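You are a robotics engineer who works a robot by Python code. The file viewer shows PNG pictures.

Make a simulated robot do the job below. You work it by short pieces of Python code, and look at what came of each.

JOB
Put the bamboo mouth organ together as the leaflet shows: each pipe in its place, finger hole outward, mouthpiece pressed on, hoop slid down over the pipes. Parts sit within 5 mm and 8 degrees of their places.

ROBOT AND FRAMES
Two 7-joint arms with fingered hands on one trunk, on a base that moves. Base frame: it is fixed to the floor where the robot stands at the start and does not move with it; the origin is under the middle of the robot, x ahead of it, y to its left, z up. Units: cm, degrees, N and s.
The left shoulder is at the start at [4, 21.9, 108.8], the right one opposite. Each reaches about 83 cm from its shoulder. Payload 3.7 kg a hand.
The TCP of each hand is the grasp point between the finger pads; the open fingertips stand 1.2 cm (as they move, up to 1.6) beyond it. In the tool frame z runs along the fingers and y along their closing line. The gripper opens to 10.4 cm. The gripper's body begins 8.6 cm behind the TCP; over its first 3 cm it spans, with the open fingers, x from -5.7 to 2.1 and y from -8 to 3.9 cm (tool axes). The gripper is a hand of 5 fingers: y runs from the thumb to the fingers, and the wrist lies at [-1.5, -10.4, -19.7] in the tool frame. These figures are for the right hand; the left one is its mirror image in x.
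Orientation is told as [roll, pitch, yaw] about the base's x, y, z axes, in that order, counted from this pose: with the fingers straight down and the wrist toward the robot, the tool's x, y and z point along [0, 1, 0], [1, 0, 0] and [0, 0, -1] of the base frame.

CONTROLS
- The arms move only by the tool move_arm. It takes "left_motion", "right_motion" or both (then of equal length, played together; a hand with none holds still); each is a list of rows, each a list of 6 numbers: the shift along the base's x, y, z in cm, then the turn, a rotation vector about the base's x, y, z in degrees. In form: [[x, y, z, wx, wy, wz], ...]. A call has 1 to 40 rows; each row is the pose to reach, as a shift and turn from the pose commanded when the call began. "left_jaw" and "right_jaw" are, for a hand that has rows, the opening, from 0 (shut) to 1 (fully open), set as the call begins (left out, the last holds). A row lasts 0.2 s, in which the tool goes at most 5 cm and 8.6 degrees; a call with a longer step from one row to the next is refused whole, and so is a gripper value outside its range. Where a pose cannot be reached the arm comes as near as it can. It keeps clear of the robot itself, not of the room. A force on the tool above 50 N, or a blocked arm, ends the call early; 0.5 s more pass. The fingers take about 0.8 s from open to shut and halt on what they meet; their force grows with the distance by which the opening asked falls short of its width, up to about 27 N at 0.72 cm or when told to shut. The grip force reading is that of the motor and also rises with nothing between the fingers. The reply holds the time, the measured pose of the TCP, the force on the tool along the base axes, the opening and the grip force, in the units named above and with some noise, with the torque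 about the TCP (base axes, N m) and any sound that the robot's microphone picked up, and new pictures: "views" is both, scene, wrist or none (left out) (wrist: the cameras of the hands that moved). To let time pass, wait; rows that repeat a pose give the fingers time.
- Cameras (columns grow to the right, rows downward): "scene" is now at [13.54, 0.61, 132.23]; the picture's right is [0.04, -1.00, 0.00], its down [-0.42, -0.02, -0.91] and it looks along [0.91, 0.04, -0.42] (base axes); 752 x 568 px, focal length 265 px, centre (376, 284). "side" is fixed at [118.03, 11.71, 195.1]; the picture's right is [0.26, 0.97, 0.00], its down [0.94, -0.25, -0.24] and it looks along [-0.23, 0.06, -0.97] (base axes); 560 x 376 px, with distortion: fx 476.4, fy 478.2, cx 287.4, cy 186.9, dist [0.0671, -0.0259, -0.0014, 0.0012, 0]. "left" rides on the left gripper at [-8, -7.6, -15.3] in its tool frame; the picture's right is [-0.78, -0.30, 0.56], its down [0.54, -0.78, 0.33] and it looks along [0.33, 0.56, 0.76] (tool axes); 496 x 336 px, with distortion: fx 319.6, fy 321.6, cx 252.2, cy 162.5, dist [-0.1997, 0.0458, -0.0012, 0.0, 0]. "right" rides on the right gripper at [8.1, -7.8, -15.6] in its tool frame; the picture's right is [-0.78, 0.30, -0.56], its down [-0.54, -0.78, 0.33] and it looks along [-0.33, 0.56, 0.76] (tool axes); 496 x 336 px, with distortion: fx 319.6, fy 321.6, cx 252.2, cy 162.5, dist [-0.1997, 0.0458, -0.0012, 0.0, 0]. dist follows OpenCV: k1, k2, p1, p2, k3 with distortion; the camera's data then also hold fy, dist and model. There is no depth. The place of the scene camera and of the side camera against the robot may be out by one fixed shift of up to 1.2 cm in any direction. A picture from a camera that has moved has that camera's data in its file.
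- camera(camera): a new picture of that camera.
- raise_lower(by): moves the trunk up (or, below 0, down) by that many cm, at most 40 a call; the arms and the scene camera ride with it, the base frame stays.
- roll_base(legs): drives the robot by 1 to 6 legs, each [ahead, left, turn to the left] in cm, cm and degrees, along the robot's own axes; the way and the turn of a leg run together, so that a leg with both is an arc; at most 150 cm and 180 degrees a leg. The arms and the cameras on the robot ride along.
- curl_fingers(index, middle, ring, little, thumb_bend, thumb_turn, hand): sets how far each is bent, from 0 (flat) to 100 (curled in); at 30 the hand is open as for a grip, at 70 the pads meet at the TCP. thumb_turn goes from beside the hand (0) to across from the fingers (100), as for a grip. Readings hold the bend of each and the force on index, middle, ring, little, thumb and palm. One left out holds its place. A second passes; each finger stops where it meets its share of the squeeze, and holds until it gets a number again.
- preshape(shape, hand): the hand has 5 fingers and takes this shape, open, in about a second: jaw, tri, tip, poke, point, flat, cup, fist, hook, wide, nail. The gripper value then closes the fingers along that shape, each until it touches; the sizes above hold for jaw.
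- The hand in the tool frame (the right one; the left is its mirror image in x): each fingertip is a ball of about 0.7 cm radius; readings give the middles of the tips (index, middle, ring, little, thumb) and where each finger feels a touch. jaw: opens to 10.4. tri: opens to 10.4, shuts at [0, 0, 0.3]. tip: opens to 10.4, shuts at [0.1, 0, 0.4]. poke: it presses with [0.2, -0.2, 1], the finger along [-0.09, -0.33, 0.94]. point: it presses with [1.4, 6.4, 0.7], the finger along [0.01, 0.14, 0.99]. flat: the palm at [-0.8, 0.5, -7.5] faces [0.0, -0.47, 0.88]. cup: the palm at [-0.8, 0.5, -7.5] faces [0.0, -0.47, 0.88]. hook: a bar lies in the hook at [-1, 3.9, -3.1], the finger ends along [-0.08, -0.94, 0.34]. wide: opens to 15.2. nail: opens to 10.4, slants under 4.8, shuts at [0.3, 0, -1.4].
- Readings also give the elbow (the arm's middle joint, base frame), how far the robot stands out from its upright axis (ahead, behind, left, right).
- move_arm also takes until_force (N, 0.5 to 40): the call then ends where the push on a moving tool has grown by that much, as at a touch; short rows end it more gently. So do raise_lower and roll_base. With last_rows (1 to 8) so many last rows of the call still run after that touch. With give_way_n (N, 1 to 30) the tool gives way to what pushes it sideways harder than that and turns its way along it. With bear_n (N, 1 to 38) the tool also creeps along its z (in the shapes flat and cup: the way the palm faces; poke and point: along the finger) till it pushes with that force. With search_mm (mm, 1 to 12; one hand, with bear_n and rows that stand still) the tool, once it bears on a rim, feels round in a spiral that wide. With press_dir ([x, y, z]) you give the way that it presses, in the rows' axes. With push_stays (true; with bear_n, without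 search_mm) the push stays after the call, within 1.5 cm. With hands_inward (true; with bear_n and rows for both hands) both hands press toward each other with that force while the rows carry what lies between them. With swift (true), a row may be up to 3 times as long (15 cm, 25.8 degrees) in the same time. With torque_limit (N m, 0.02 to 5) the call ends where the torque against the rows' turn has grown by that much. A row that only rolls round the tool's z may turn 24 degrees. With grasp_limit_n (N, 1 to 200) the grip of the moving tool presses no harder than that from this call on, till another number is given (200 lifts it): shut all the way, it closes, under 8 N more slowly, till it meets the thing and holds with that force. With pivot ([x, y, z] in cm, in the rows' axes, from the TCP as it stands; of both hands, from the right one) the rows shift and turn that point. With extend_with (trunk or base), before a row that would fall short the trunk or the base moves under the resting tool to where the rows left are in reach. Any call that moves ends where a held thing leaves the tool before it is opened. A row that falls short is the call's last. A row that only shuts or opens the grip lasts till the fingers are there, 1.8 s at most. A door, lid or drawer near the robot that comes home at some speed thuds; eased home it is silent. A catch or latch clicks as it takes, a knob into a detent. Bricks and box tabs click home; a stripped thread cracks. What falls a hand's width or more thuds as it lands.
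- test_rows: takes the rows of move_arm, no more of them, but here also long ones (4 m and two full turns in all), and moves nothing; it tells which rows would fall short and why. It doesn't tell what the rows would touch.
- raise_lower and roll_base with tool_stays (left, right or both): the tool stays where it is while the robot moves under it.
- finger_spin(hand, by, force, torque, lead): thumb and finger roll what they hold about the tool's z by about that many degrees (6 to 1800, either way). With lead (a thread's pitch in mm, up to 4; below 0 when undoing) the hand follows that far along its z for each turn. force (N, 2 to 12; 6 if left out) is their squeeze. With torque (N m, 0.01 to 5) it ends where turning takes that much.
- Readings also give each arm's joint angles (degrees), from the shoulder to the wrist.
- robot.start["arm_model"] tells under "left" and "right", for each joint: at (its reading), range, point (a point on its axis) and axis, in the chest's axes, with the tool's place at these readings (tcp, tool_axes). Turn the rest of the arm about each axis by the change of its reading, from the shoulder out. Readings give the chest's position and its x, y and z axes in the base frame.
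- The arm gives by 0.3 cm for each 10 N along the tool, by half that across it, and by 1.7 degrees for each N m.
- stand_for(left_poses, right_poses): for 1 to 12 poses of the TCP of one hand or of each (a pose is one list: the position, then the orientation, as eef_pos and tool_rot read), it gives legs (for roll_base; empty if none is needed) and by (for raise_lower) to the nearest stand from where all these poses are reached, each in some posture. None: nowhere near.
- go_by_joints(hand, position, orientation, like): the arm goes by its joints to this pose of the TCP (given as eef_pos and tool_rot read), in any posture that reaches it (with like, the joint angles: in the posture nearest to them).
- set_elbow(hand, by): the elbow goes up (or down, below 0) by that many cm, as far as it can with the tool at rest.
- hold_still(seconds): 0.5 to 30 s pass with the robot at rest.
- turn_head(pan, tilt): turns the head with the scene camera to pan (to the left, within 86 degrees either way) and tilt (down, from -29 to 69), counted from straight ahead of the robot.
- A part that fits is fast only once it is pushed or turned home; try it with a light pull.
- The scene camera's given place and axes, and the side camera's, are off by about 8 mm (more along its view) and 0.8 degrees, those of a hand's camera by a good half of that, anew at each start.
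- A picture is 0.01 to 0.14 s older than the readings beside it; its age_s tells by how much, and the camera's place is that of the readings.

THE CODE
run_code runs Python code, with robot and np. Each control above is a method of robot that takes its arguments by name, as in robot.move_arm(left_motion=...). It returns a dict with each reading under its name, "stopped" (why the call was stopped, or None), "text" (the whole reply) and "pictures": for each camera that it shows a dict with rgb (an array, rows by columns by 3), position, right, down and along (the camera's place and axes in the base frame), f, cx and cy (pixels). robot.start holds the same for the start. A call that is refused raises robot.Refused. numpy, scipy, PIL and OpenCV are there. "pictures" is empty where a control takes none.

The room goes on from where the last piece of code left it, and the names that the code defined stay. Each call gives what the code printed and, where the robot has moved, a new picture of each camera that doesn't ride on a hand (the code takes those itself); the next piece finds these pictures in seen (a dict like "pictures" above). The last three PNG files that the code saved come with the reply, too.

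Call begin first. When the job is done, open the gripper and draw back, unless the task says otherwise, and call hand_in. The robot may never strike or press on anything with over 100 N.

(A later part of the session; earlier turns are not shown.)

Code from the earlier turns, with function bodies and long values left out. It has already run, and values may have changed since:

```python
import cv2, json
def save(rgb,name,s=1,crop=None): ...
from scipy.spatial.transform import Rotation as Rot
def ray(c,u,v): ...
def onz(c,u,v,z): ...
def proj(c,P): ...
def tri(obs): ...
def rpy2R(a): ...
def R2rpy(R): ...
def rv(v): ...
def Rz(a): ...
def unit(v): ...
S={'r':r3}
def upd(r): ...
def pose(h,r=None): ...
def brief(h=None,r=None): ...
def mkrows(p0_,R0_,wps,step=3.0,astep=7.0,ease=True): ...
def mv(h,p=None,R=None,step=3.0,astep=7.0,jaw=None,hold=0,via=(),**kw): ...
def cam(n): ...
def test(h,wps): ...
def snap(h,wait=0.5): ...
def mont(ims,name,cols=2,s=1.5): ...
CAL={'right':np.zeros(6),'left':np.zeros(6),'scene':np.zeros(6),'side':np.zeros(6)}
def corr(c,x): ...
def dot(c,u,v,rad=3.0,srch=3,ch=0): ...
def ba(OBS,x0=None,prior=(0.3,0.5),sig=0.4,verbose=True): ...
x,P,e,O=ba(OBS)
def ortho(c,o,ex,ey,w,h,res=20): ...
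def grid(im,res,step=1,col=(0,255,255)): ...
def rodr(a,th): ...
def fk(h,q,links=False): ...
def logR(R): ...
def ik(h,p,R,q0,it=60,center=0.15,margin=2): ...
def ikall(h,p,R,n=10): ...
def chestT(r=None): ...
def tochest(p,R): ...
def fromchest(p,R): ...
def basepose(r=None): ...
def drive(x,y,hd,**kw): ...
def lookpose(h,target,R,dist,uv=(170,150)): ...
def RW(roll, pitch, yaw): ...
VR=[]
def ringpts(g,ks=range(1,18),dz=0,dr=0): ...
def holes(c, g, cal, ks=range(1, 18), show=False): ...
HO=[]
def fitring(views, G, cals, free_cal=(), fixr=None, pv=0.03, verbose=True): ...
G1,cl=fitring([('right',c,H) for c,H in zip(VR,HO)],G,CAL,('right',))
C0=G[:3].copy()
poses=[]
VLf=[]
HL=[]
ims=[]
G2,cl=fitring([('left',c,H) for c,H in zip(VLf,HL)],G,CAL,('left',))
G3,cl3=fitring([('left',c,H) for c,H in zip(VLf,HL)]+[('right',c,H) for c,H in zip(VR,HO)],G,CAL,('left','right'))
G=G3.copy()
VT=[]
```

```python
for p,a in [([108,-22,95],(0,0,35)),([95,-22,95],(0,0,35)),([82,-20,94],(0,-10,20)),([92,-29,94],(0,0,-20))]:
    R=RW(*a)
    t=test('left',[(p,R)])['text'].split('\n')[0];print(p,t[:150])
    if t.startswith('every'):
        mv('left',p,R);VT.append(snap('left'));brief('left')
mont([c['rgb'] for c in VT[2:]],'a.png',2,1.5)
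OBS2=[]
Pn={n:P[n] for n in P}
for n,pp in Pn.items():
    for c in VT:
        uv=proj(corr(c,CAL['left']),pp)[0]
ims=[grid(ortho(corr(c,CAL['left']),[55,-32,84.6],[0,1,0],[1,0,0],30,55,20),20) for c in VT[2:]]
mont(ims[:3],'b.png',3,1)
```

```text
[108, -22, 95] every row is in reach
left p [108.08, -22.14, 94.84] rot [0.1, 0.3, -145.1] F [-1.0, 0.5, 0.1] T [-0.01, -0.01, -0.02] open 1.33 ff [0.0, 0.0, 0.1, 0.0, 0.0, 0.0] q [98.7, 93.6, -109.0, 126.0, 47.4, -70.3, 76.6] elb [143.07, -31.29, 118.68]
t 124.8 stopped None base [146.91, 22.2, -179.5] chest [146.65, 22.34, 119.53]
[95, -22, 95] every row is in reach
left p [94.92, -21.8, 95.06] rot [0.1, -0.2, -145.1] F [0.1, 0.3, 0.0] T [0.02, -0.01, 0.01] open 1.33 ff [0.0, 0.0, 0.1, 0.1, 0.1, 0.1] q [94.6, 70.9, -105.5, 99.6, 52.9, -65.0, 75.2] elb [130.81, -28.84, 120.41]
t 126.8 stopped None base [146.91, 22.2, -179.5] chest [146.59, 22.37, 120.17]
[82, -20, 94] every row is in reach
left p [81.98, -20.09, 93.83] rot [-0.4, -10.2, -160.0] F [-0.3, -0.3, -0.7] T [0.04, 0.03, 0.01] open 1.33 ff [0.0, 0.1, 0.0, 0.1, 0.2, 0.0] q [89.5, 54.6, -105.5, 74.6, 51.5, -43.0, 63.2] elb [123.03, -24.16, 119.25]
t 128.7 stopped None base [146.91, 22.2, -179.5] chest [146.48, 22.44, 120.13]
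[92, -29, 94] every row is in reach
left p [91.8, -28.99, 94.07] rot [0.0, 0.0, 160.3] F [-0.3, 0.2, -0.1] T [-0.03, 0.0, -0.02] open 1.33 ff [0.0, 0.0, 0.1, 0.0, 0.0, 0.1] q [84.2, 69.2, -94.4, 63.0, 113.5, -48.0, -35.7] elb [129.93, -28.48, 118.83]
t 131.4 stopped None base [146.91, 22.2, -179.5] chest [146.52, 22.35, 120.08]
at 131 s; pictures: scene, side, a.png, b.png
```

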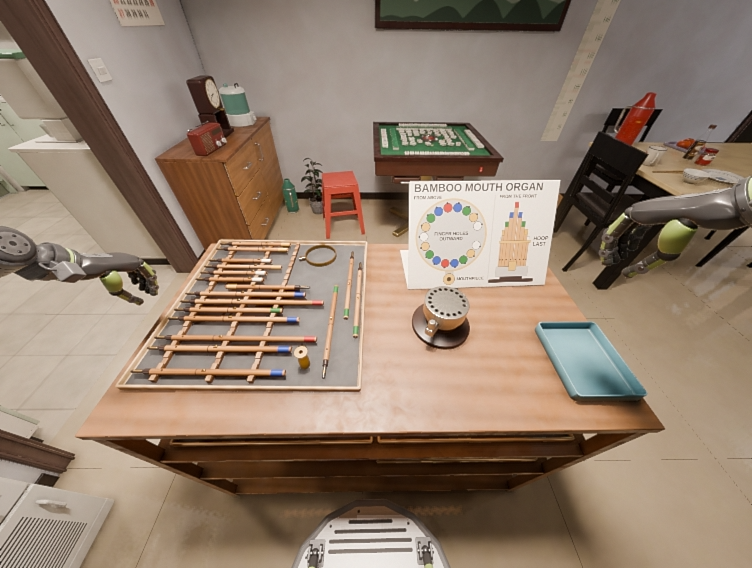

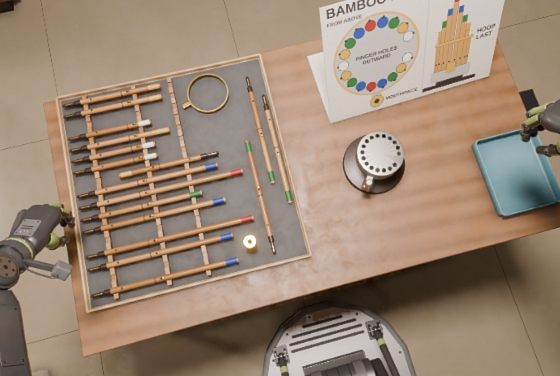

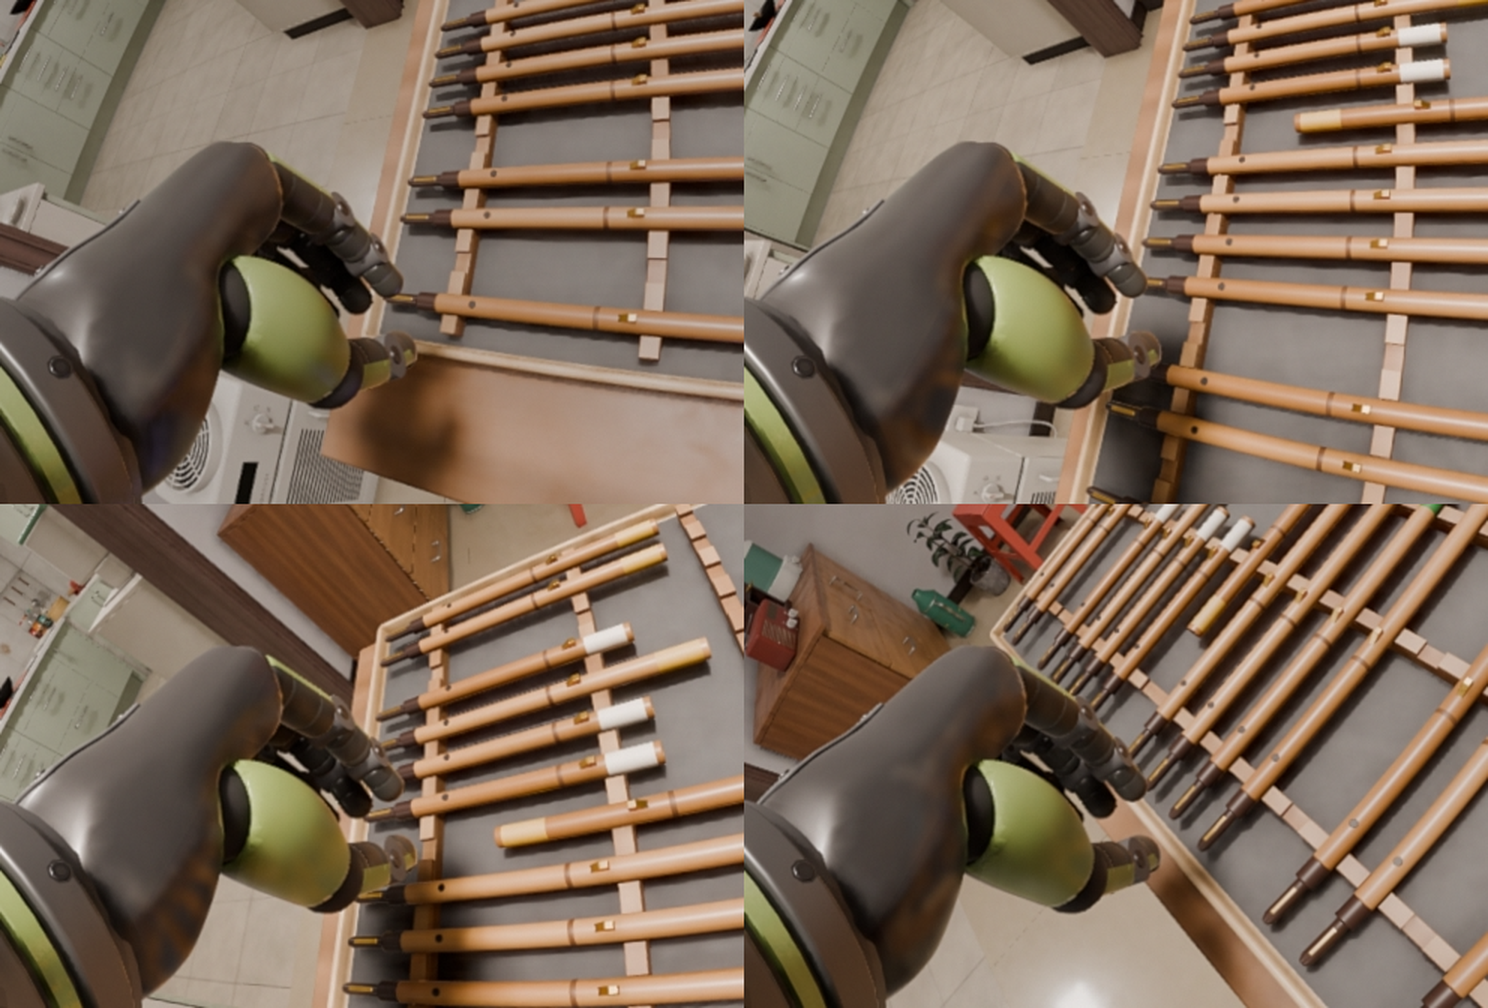

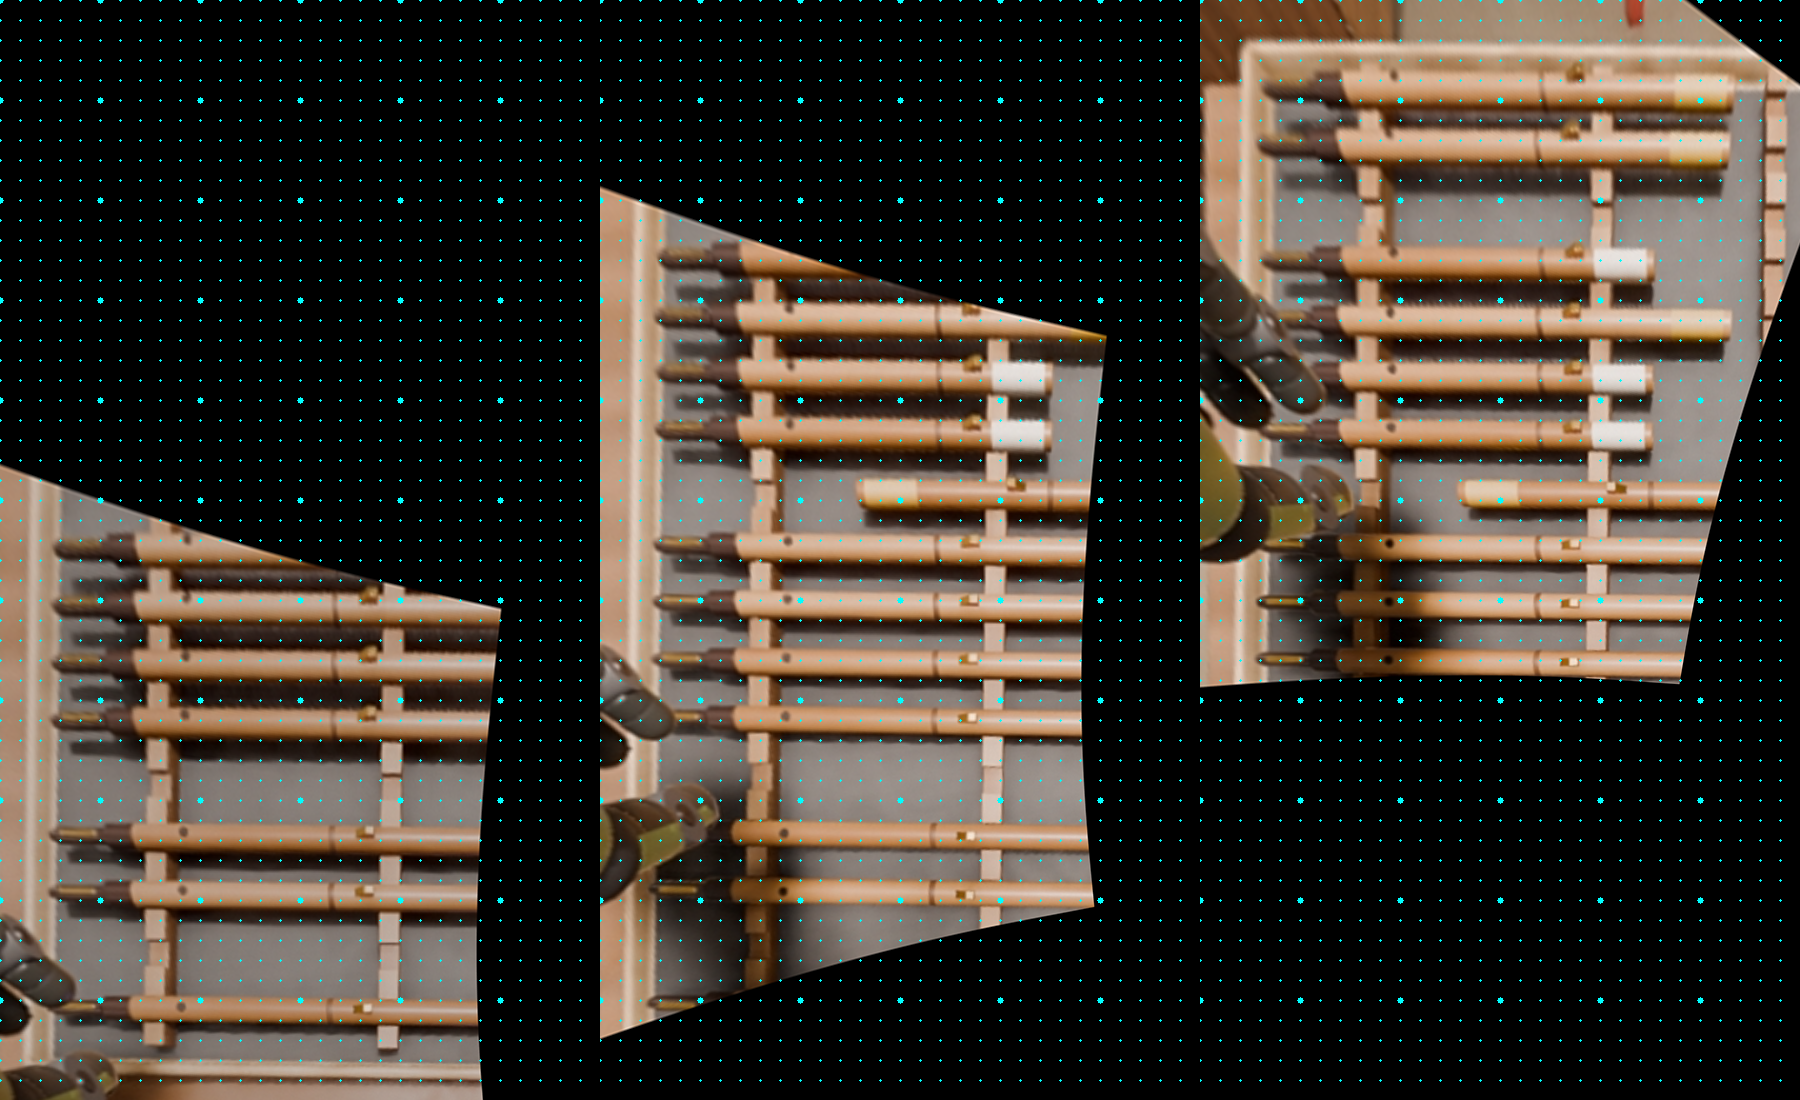

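```python
slots={'Y1':0,'Y2':1,'W1':3,'Y3':4,'W2':5,'W3':6,'B1':8,'R1':9,'G1':10,'B2':11,'R2':13,'B3':14,'B4':16}
FH={}
for n,k in slots.items():
    pp=np.array([58.85+2.9*k,-22.3-0.045*k,84.6]);ob_=[]
    for c in VT[2:]:
        cc=corr(c,CAL['left']);uv=proj(cc,pp)[0]
        if not(10<uv[0]<486 and 10<uv[1]<326):continue
        if uv[0]<270 and uv[1]>95 and uv[1]>95+(uv[0]-180)*1.0: continue
        q=dot(c,uv[0],uv[1],2.2,3)
        if q and q[2]>6: ob_.append((cc,q[0],q[1]))
    if len(ob_)>1:
        Pn_,e=tri(ob_);FH[n]=Pn_;print(n,Pn_,np.round(e,2))
ims=[grid(ortho(corr(c,CAL['left']),[55,-8,z],[0,1,0],[1,0,0],32,55,20),20) for c,z in [(VT[0],84),(VT[1],84),(VT[1],83)]]
mont(ims,'b.png',3,1)
```

```text
Y1 [ 58.72 -22.33  84.66] [0.04 0.04]
W1 [ 67.54 -22.38  84.65] [0.07 0.07]
Y3 [ 70.68 -22.46  84.83] [0.03 0.12 0.1 ]
W2 [ 73.43 -22.44  84.71] [0.02 0.1  0.09]
W3 [ 76.34 -22.47  84.84] [0.07 0.17 0.24]
B1 [ 82.13 -22.57  84.64] [0.05 0.05 0.01]
R1 [ 85.03 -22.61  84.65] [0.05 0.05 0.07 0.04]
G1 [ 87.95 -22.65  84.67] [0.06 0.04 0.08 0.03]
B2 [ 90.86 -22.72  84.68] [0.03 0.03 0.06]
R2 [ 96.68 -22.8   84.66] [0.05 0.05 0.1 ]
B3 [ 99.54 -22.84  84.67] [0.02 0.02]
at 131 s; pictures: b.png
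```

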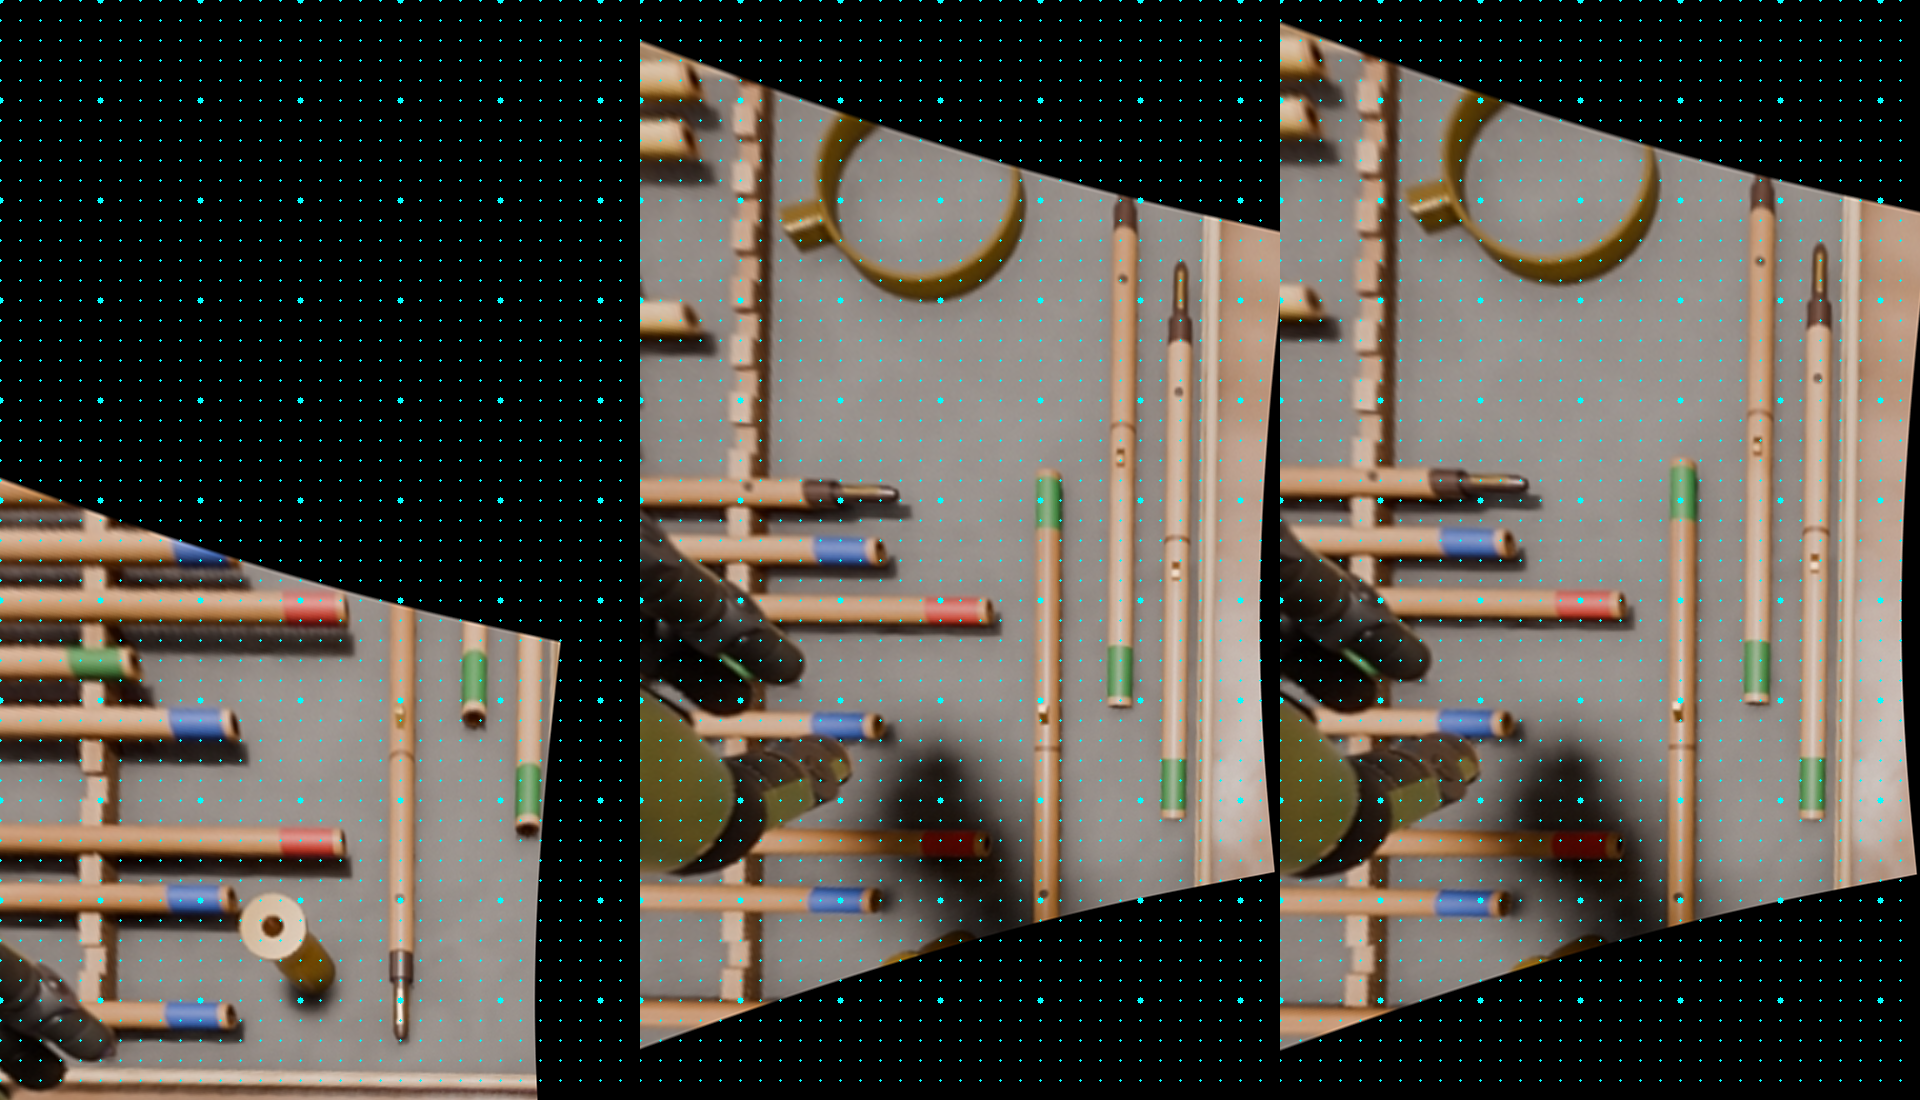

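```python
def LH(az):
    z=-np.array([np.cos(np.radians(az)),np.sin(np.radians(az)),0]);x=np.array([0,0,-1.]);return np.stack([x,np.cross(z,x),z],1)
def follow(h,wps,q0=None,p0_=None,R0_=None,step=4,astep=10,chest=None):
    o,A=chest or chestT()
    q=np.array(q0 if q0 is not None else S['r'][h+'_joint angles'],float)
    if p0_ is None:
        pc,Rc=fk(h,q);p0_=o+A@pc;R0_=A@Rc
    worst=(0,999)
    for row in mkrows(p0_,R0_,wps,step,astep):
        p=p0_+row[:3];R=rv(row[3:])@R0_
        q,e,mg=ik(h,A.T@(p-o),A.T@R,q,it=25,center=0.05)
        worst=(max(worst[0],e),min(worst[1],mg))
    return q,worst
q,w=follow('left',[([100,-10,104],RW(0,0,0)),([108,20,104],LH(-90))]);print(q,w)
for az in (-150,-120,-60,-30,0,30):
    q2,w=follow('left',[([108,20,100],LH(az))],q);print(az,np.round(q2),np.round(w,1))
print(test('left',[([100,-10,104],RW(0,0,0)),([108,20,118],LH(-90))])['text'])
```

```text
[ 15.92  51.06 -44.56 128.68  19.53  -7.78 117.24] (np.float64(1.1324666848499826e-05), np.float64(12.919873549368475))
-150 [  78.   32. -113.   73.    9.   72.  147.] [ 0.  22.7]
-120 [  68.   51. -103.  101.   20.   36.  133.] [ 0.  23.6]
-60 [-20.  11. -25. 133. -10. -21. 100.] [ 0.  10.1]
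-30 [-32. -15. -34. 126. -93. -27. 150.] [0.  2.5]
0 [  -8.  -13.  -54.  106. -103.  -86.  159.] [0.  4.2]
30 [   6.  -21.  -53.   86. -107. -113.  161.] [3. 2.]
every row is in reach
left fingertips at the last pose, as now bent (base frame): [[106.8, 20.4, 118.7], [106.7, 20.4, 117.0], [106.6, 20.0, 115.4], [106.3, 18.8, 113.9], [109.8, 20.3, 118.1]]
at 131 s; pictures: scene, side
```

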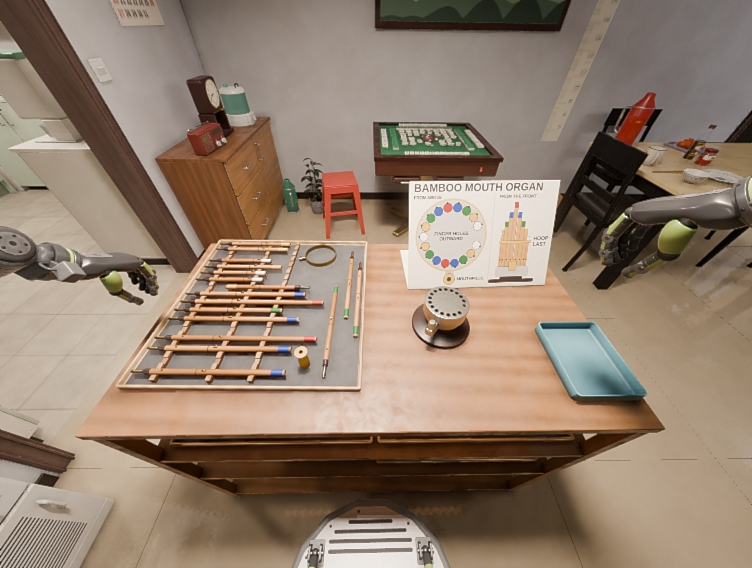

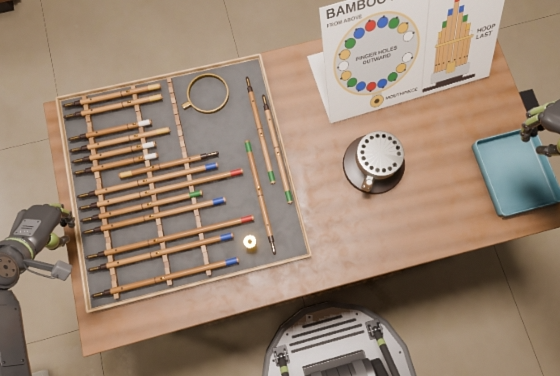

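```python
mv('left',[112,22,120],LH(-90),via=[([100,-10,106],RW(0,0,0))]); brief('left')
r=upd(robot.turn_head(pan=0,tilt=48))
ims=[]
for sh in ('jaw','tri','tip','nail'):
    upd(robot.preshape(shape=sh,hand='left'))
    r=mv('left',jaw=0.16,hold=5)
    print(sh,r['left_opening'],r['left_fingertips'],r['left_bend'])
    c=cam('scene'); p,R=pose('left')
    ims.append(grid(ortho(c,p-R[:,1]*(-6)-R[:,2]*11,R[:,2],-R[:,1],14,13,50),50))
mont(ims,'a.png',2,1)
```

```text
left p [109.94, 16.36, 117.48] rot [-73.7, -0.1, 179.6] F [-0.1, -0.3, 0.1] T [-0.01, 0.03, 0.01] open 1.33 ff [0.1, 0.1, 0.1, 0.0, 0.1, 0.1] q [86.7, 74.9, -83.6, 143.9, 45.5, -22.5, 127.9] elb [132.75, -29.62, 120.19]
t 136.3 stopped None base [146.91, 22.2, -179.5] chest [146.66, 22.36, 120.64]
jaw 1.74 [[-0.58, 1.5, 0.45], [1.12, 1.47, 0.43], [2.86, 1.63, 0.0], [4.25, 1.84, -1.19], [0.1, -1.66, 0.31]] [64.0, 64.0, 64.0, 63.0, 63.0, 100.0]
tri 1.67 [[-0.82, 1.5, 0.41], [0.86, 1.41, 0.39], [2.45, -0.68, -5.62], [3.69, -0.79, -6.18], [0.03, -1.7, 0.28]] [64.0, 64.0, 95.0, 96.0, 64.0, 100.0]
tip 1.45 [[-0.02, 1.5, 0.44], [0.9, -0.31, -4.72], [2.53, -0.71, -5.48], [3.69, -0.79, -6.18], [-0.04, -1.58, 0.27]] [63.0, 93.0, 95.0, 96.0, 65.0, 100.0]
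nail 1.7 [[-0.31, 1.59, -1.35], [0.84, -0.39, -4.68], [2.44, -0.75, -5.63], [3.65, -0.77, -6.22], [-0.17, -1.69, -1.46]] [73.0, 93.0, 95.0, 96.0, 50.0, 100.0]
at 153 s; pictures: scene, side, a.png
```

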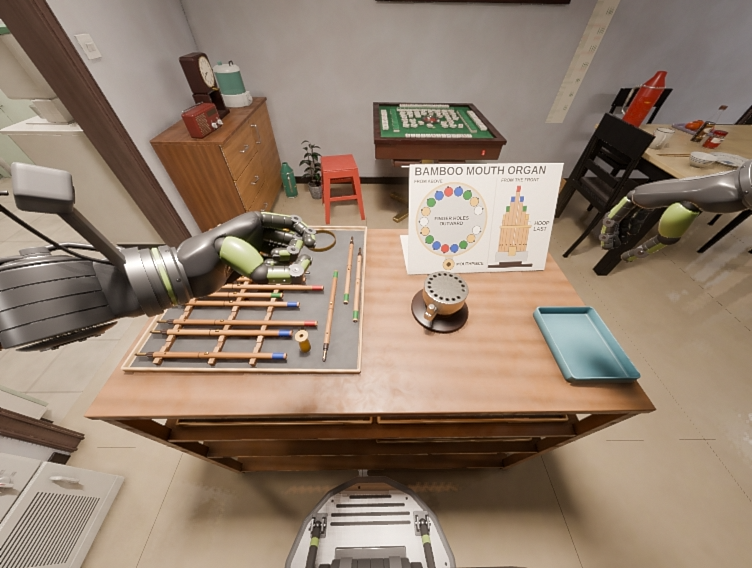

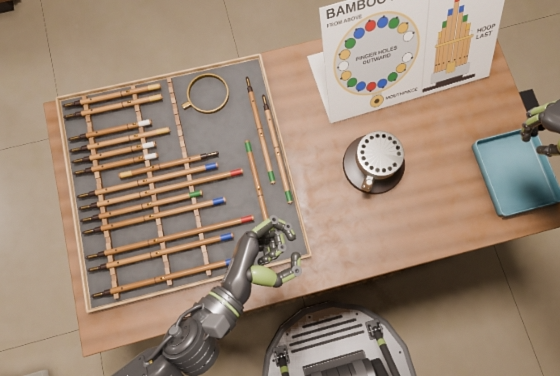

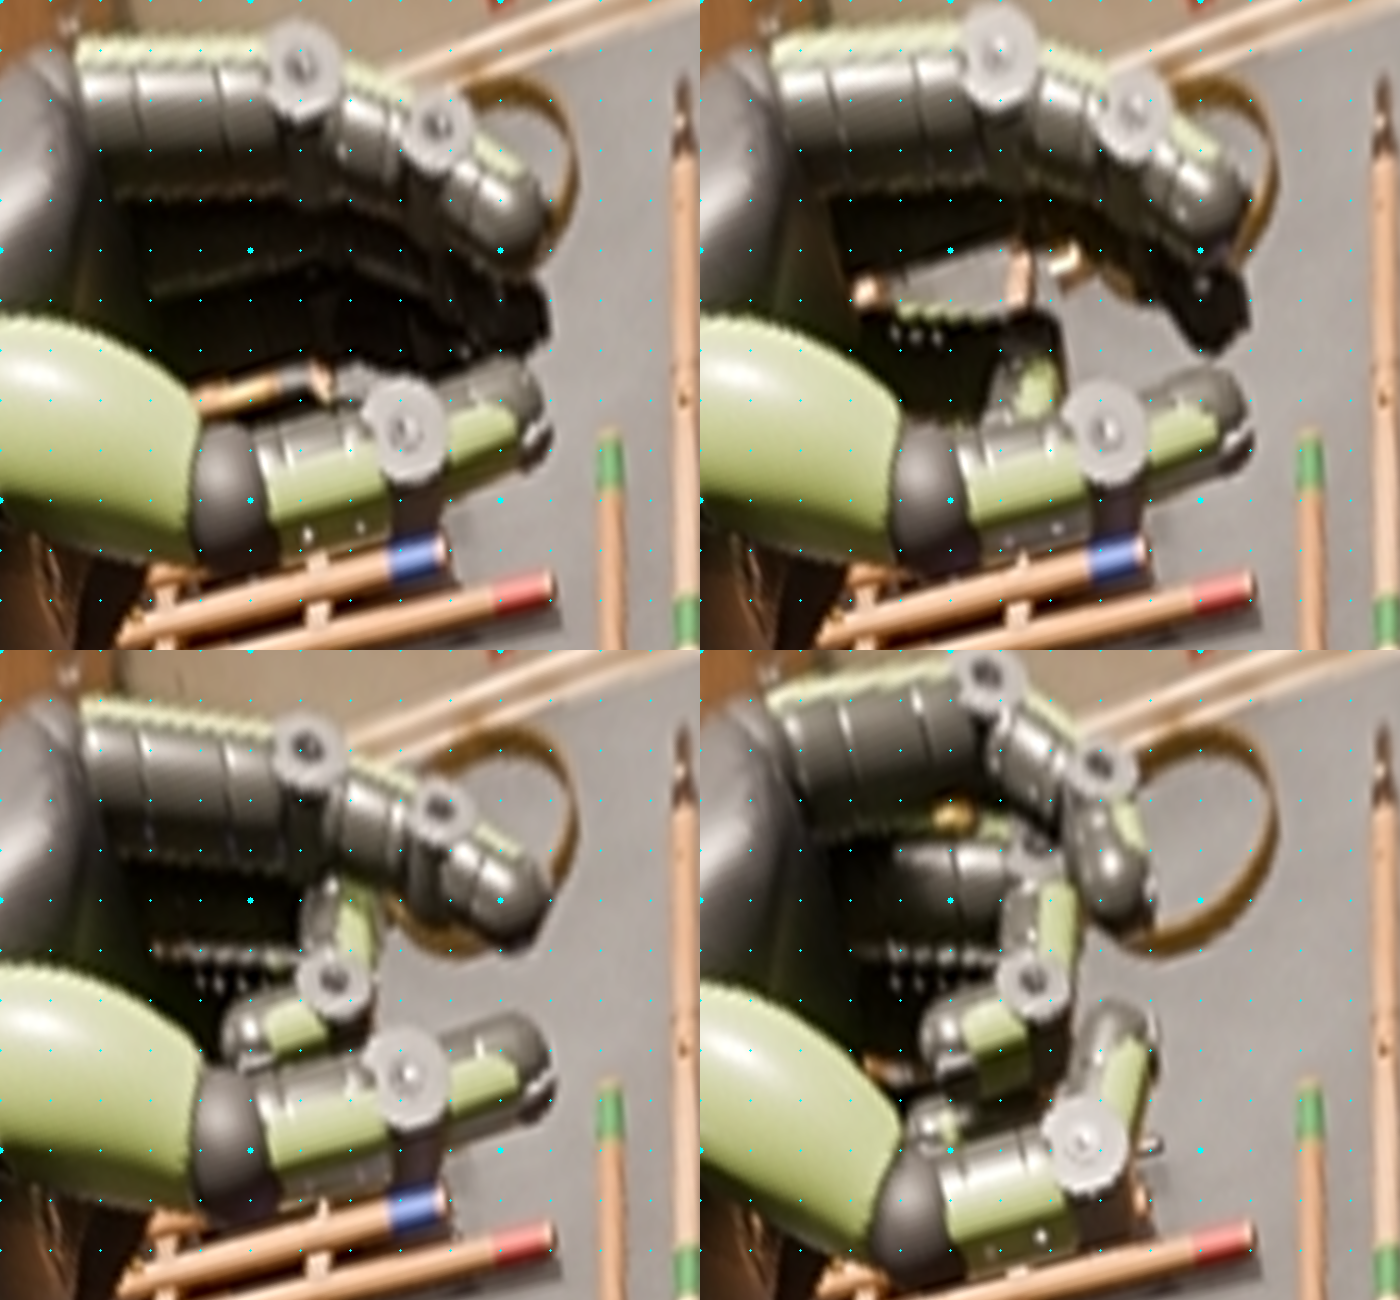

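```python
upd(robot.preshape(shape='jaw',hand='left'))
r=upd(robot.move_arm(left_motion=[[0,0,0,0,0,0]],left_jaw=0.16)); brief('left')
r=mv('left',[100,18,112],LH(-90)); print(r['text'][:300]); brief('left')
r=upd(robot.set_elbow(hand='left',by=-15)); brief('left')
r=upd(robot.turn_head(pan=80,tilt=69)); save(r['pictures']['scene']['rgb'],'a.png',1.3)
r=upd(robot.turn_head(pan=0,tilt=50))
```

```text
left p [109.92, 16.35, 117.48] rot [-73.6, -0.2, 179.6] F [0.6, 0.1, 0.0] T [-0.04, -0.02, 0.01] open 1.62 ff [0.0, 0.0, 0.0, 0.0, 0.0, 0.1] q [86.7, 74.9, -83.6, 143.8, 45.5, -22.5, 127.9] elb [132.75, -29.62, 120.19]
t 155.5 stopped None base [146.91, 22.2, -179.5] chest [146.66, 22.35, 120.64]
t: 157.0
left_eef_pos: [99.99, 17.8, 112.02]
left_tool_rot: [-90.0, -0.1, 179.8]
left_contact_force: [-0.2, -0.5, -0.2]
left_torque: [0.02, 0.0, 0.0]
left_opening: 1.66
left_grasp_force: 0.1
left_shape: jaw
left_bend: [64.0, 64.0, 63.0, 63.0, 64.0, 100.0]
left_finger forces: [0.1, 0.1, 0.0, 0.0, 0.0
left p [99.99, 17.8, 112.02] rot [-90.0, -0.1, 179.8] F [-0.2, -0.5, -0.2] T [0.02, 0.0, 0.0] open 1.66 ff [0.1, 0.1, 0.0, 0.0, 0.0, 0.0] q [51.1, 57.7, -63.8, 120.0, 16.4, -4.8, 142.5] elb [127.95, -25.75, 109.79]
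t 157.0 stopped None base [146.91, 22.2, -179.5] chest [146.64, 22.37, 120.64]
left p [99.9, 17.94, 111.96] rot [-89.9, 0.0, 179.9] F [0.2, -0.4, 0.6] T [0.0, 0.0, -0.03] open 1.66 ff [0.1, 0.1, 0.0, 0.0, 0.0, 0.1] q [20.1, 30.7, -17.5, 120.0, 72.4, -38.1, 65.7] elb [131.6, -15.35, 95.31]
t 159.1 stopped None base [146.91, 22.2, -179.5] chest [146.64, 22.45, 120.48]
at 163 s; pictures: scene, side, a.png
```

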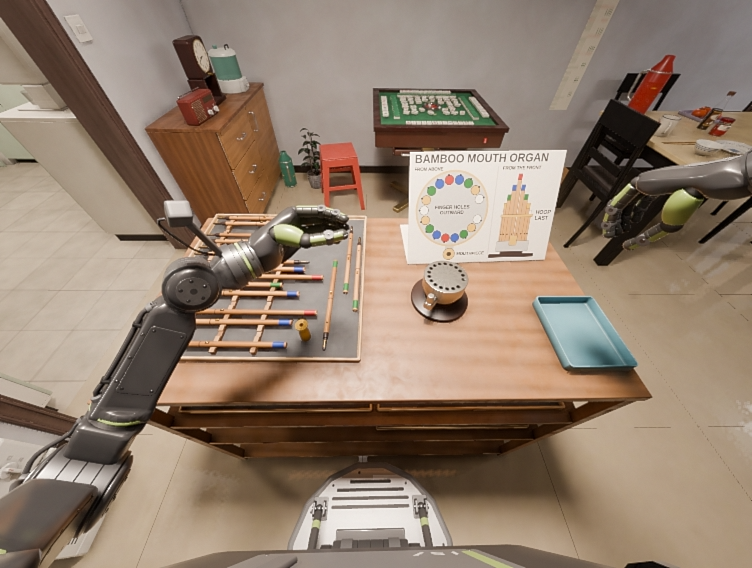

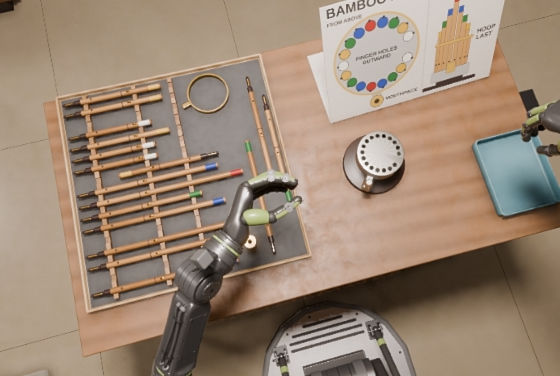

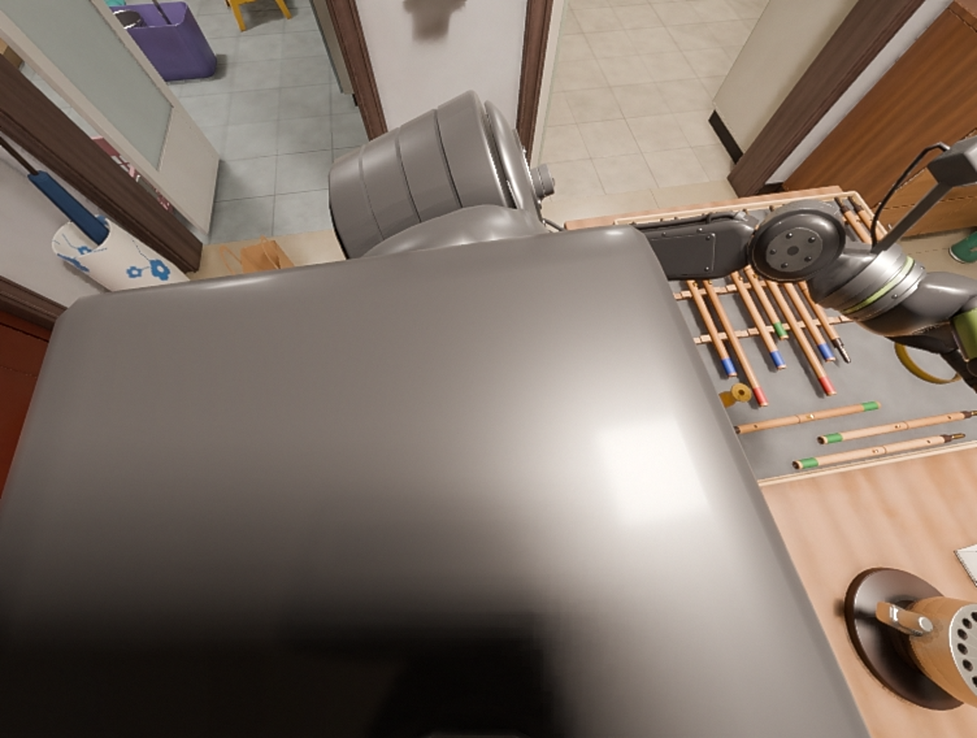

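```python
def go(h,p=None,R=None,tol=0.06,n=2,**kw):
    pc,Rc=pose(h)
    p=pc if p is None else np.array(p,float); R=Rc if R is None else R
    r=mv(h,p,R,**kw)
    for i in range(n+1):
        if r['stopped']: return r
        pc,Rc=pose(h); e=np.linalg.norm(pc-p); a=np.degrees(np.linalg.norm(logR(R@Rc.T)))
        if e>1.0 or a>3: print('FELL SHORT',h,e,a,r[h+'_joint angles']); r['short']=True; return r
        if (e<tol and a<0.25) or i==n: break
        r=mv(h,p,R,hold=1)
    return r
def ok(r): 
    if r['stopped'] or r.get('short'): raise RuntimeError('move failed: %s'%r['stopped'])
    return r
def standT(x,y,hd,z): return np.array([x,y,z])+Rz(hd)@[0.3,0,0],Rz(hd)
Rp=RW(0,0,-0.75)
for hd in (180,150,135,120):
  for y in (5,-5):
    for px in (58.9,67.6,79):
        o,A=standT(149,y,hd,108)
        q,e,mg=ik('left',A.T@(np.array([px,-17,84.3])-o),A.T@Rp,[85,50,-90,60,80,-50,20])
        print(hd,y,px,np.round(q),round(e,1),round(mg))
p,R=fromchest([33,-40,-2],rpy2R([0,0,10]))
ok(go('right',p,R,tol=1)); brief('right')
ok(go('left',[97,-8,108],RW(0,0,0),tol=1)); brief('left')
cc=corr(VT[2],CAL['left']); print('table edge',onz(cc,322/1.5,452/1.5,81.7),onz(cc,500/1.5,503/1.5,81.7))
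```

```text
180 5 58.9 [ 80.  15. -98.  27.  93. -44.  14.] 22.7 25
180 5 67.6 [ 84.  15. -97.  27.  89. -46.  15.] 9.9 25
180 5 79 [ 81.  28. -79.  56.  61. -58.  31.] 0.0 51
180 -5 58.9 [  81.    8. -102.   27.   90.  -45.   25.] 23.1 25
180 -5 67.6 [  85.    6. -101.   27.   85.  -47.   27.] 10.4 25
180 -5 79 [ 82.  17. -81.  54.  56. -61.  41.] 0.0 40
150 5 58.9 [ 83.  49. -99.  27.  98. -44.   8.] 8.0 25
150 5 67.6 [ 77.  60. -75.  49.  69. -54.  22.] 0.0 47
150 5 79 [ 74.  81. -79.  90.  61. -57.  47.] 0.0 54
150 -5 58.9 [  85.   40. -103.   27.   93.  -45.   21.] 7.7 25
150 -5 67.6 [ 79.  51. -77.  51.  62. -58.  35.] 0.0 49
150 -5 79 [ 77.  69. -80.  92.  54. -66.  59.] 0.0 49
135 5 58.9 [ 82.  57. -84.   4.  98. -50. -12.] 2.1 2
135 5 67.6 [ 71.  87. -78.  64.  76. -49.  27.] 0.0 60
135 5 79 [ 70. 106. -84.  98.  66. -49.  50.] 0.0 41
135 -5 58.9 [ 82.  52. -74.  13.  76. -50.   7.] 0.5 11
135 -5 67.6 [ 74.  78. -78.  68.  65. -56.  42.] 0.0 59
135 -5 79 [ 71.  95. -80. 102.  57. -60.  63.] 0.0 42
120 5 58.9 [ 67.  81. -69.  12.  99. -50. -13.] 0.0 10
120 5 67.6 [ 77. 110. -93.  68.  86. -42.  24.] 0.0 37
120 5 79 [ 73. 129. -94. 101.  71. -41.  45.] 0.0 18
120 -5 58.9 [ 70.  83. -76.  36.  84. -49.  16.] 0.0 34
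120 -5 67.6 [ 71. 103. -85.  76.  73. -48.  44.] 0.0 44
120 -5 79 [ 71. 119. -89. 107.  60. -51.  64.] 0.0 28
right p [113.68, 62.25, 118.53] rot [0.2, -0.1, -169.8] F [0.0, 0.0, -0.1] T [0.06, 0.02, -0.03] open 1.8 ff [0.0, 0.0, 0.1, 0.0, 0.1, 0.1] q [95.4, 97.9, -55.8, 121.1, 100.8, -88.0, 16.5] elb [145.56, 75.88, 121.45]
t 165.7 stopped None base [146.91, 22.2, -179.5] chest [146.72, 22.44, 120.52]
left p [96.98, -8.06, 108.15] rot [0.3, 0.1, 179.7] F [0.3, 0.4, -0.3] T [0.0, -0.02, 0.0] open 1.66 ff [0.0, 0.0, 0.0, 0.1, 0.1, 0.1] q [59.6, 58.0, -36.0, 112.2, 59.3, -92.7, 37.0] elb [126.72, -26.12, 113.13]
t 170.7 stopped None base [146.91, 22.2, -179.5] chest [146.69, 22.35, 120.6]
table edge [117.19 -34.32  81.7 ] [116.73 -20.11  81.7 ]
at 171 s; pictures: scene, side
```

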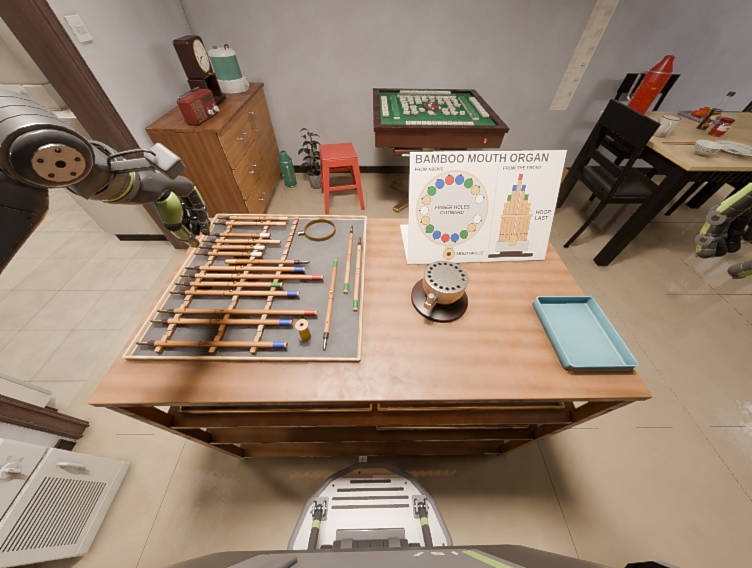

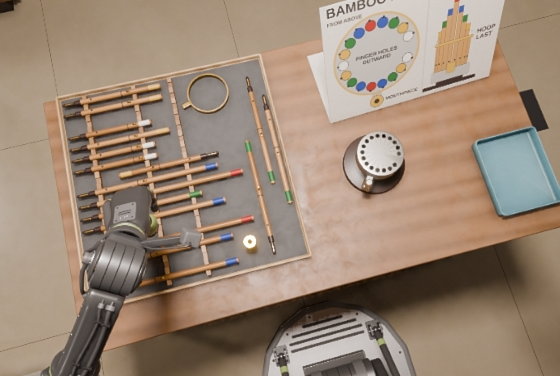

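```python
def trunk(z):
    d=z-S['r']['chest position'][2]
    up=S['r']['trunk travel left (down, up)'][1]
    d=min(d,up-0.2)
    if abs(d)>0.5: upd(robot.raise_lower(by=float(d)))
drive(149,-2,145); print(basepose(),S['r']['stands out'])
trunk(111)
upd(robot.preshape(shape='tri',hand='left'))
def slotpt(k,s):
    # point on the axis of the pipe in slot k, s cm from the foot tip
    return np.array([58.85+2.907*k,-22.33-0.037*k,84.0])+(s-6.9)*np.array([0.013,1,0])
pk=slotpt(3,12)
ok(go('left',pk+[0,0,6],Rp,jaw=0.16,via=[(pk+[8,0,12],Rp)])); brief('left')
c=snap('left'); cc=corr(c,CAL['left'])
def draw(c,cal,pts,name=None,s=2.5,lines=()):
    cc=corr(c,cal); im=cv2.resize(c['rgb'],None,fx=s,fy=s,interpolation=cv2.INTER_CUBIC)
    f=lambda P:(proj(cc,P)+0.5)*s-0.5
    if len(pts):
        for u,v in f(pts): cv2.circle(im,(int(round(u)),int(round(v))),2,(0,255,255),-1)
    for L in lines: cv2.polylines(im,[np.round(f(L)).astype(np.int32)],False,(0,255,0),1)
    if name: save(im,name)
    return im
p,R=pose('left')
tips=[p+R@np.array(t) for t in S['r']['left_fingertips']]
draw(c,CAL['left'],[slotpt(k,s) for k in (0,1,3,4,5,6) for s in (0,4.2,14.5,20)]+[slotpt(k,6.9)+[0,0,.65] for k in (0,1,3,4,5,6)]+[tips[0],tips[1],tips[4]],'a.png')
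```

```text
[148.9   -2.37 144.2 ] [55.4, 31.3, 56.0, 60.1]
left p [67.6, -17.3, 89.98] rot [-0.1, -0.1, 179.2] F [-0.5, -0.8, 0.9] T [0.03, -0.01, 0.03] open 1.6 ff [0.1, 0.0, 0.1, 0.0, 0.1, 0.0] q [57.7, 59.0, -33.6, 60.9, 46.0, -71.3, 25.6] elb [104.4, -29.99, 103.09]
t 181.5 stopped None base [148.9, -2.37, 144.2] chest [148.68, -2.07, 110.98]
at 182 s; pictures: scene, side, a.png
```

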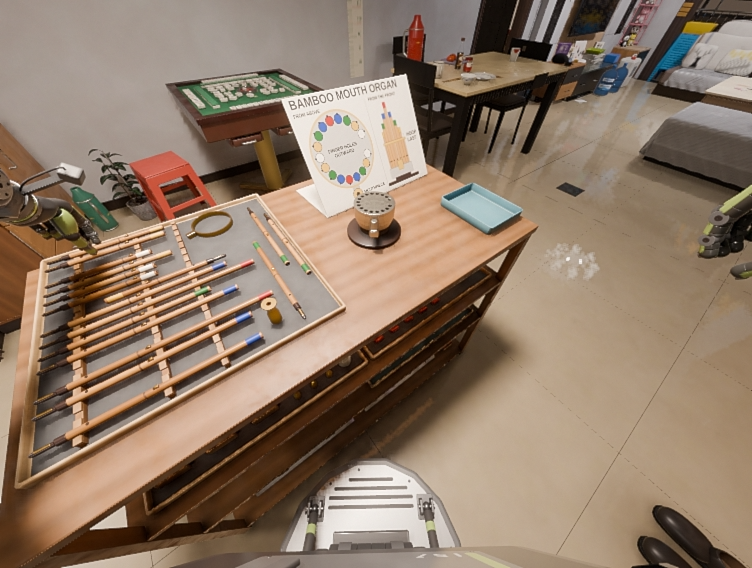

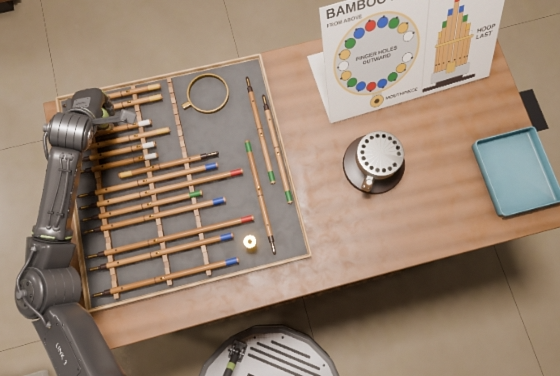

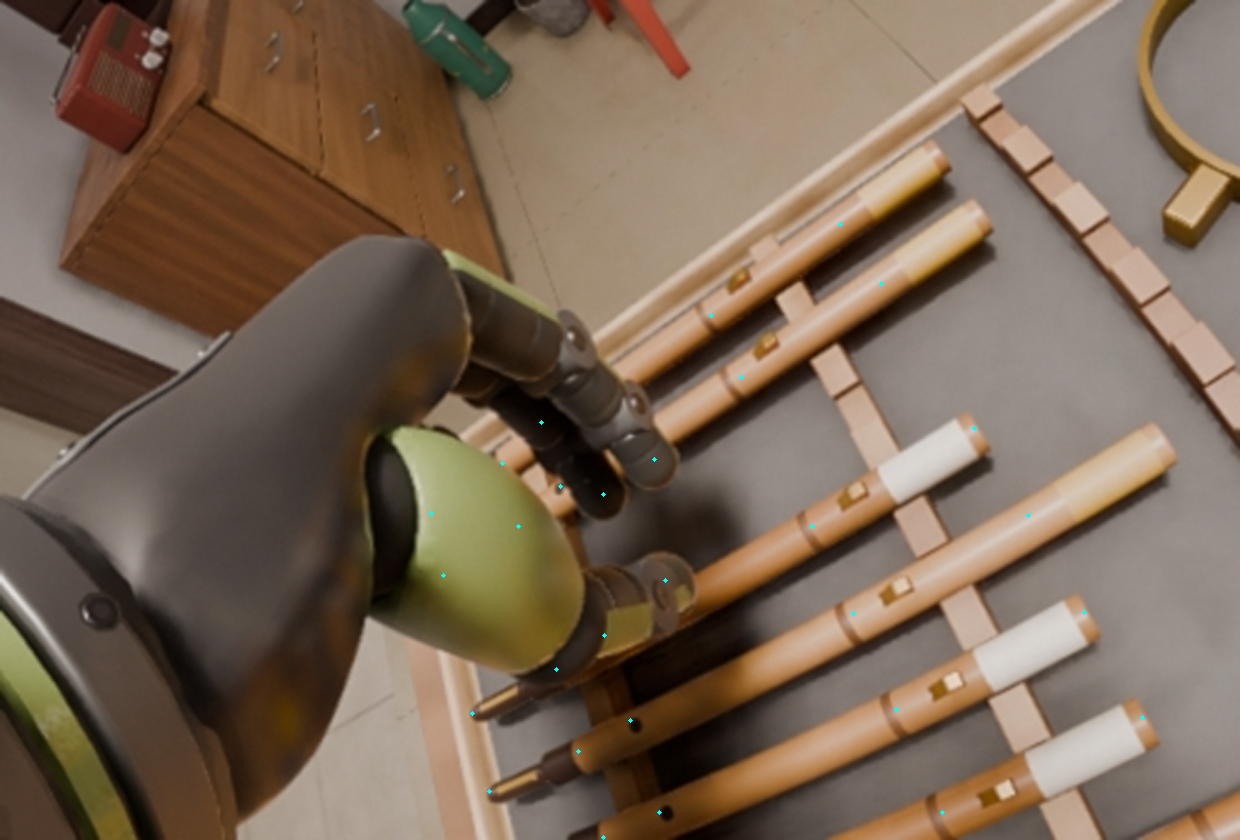

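```python
def rack_offset(c,ks,cal):
    cc=corr(c,cal);out=[]
    for k in ks:
        P_=slotpt(k,6.9)+[0,0,.65];uv=proj(cc,P_)[0]
        if not(10<uv[0]<486 and 10<uv[1]<328):continue
        q=dot(c,uv[0],uv[1],2.5,4)
        if q and q[2]>5 and q[3]>0.4: out.append((k,onz(cc,q[0],q[1],84.65)-P_,q[2]))
    return out
o=rack_offset(c,(4,5),CAL['left']);print(o)
d=np.mean([x_[1] for x_ in o],0)
pt=pk+d+[-0.25,0,0]
ok(go('left',pt+[0,0,2.2],Rp))
r=mv('left',pt+[0,0,0.35],Rp,step=0.3,until_force=3,hold=2); brief('left')
c=snap('left'); draw(c,CAL['left'],[],'a.png')
```

```text
[(4, array([0.22, 0.1 , 0.  ]), np.float64(39.31374522082106)), (5, array([0.11, 0.21, 0.  ]), np.float64(40.92148642515024))]
left p [67.4, -17.3, 84.46] rot [-0.2, 0.0, 179.0] F [0.2, 0.3, 0.4] T [-0.02, 0.0, -0.02] open 1.61 ff [0.1, 0.0, 0.1, 0.0, 0.0, 0.0] q [52.3, 58.2, -35.5, 58.7, 46.7, -63.5, 27.4] elb [105.33, -29.95, 101.5]
t 186.0 stopped None base [148.9, -2.37, 144.2] chest [148.69, -2.07, 111.03]
at 187 s; pictures: scene, side, a.png
```

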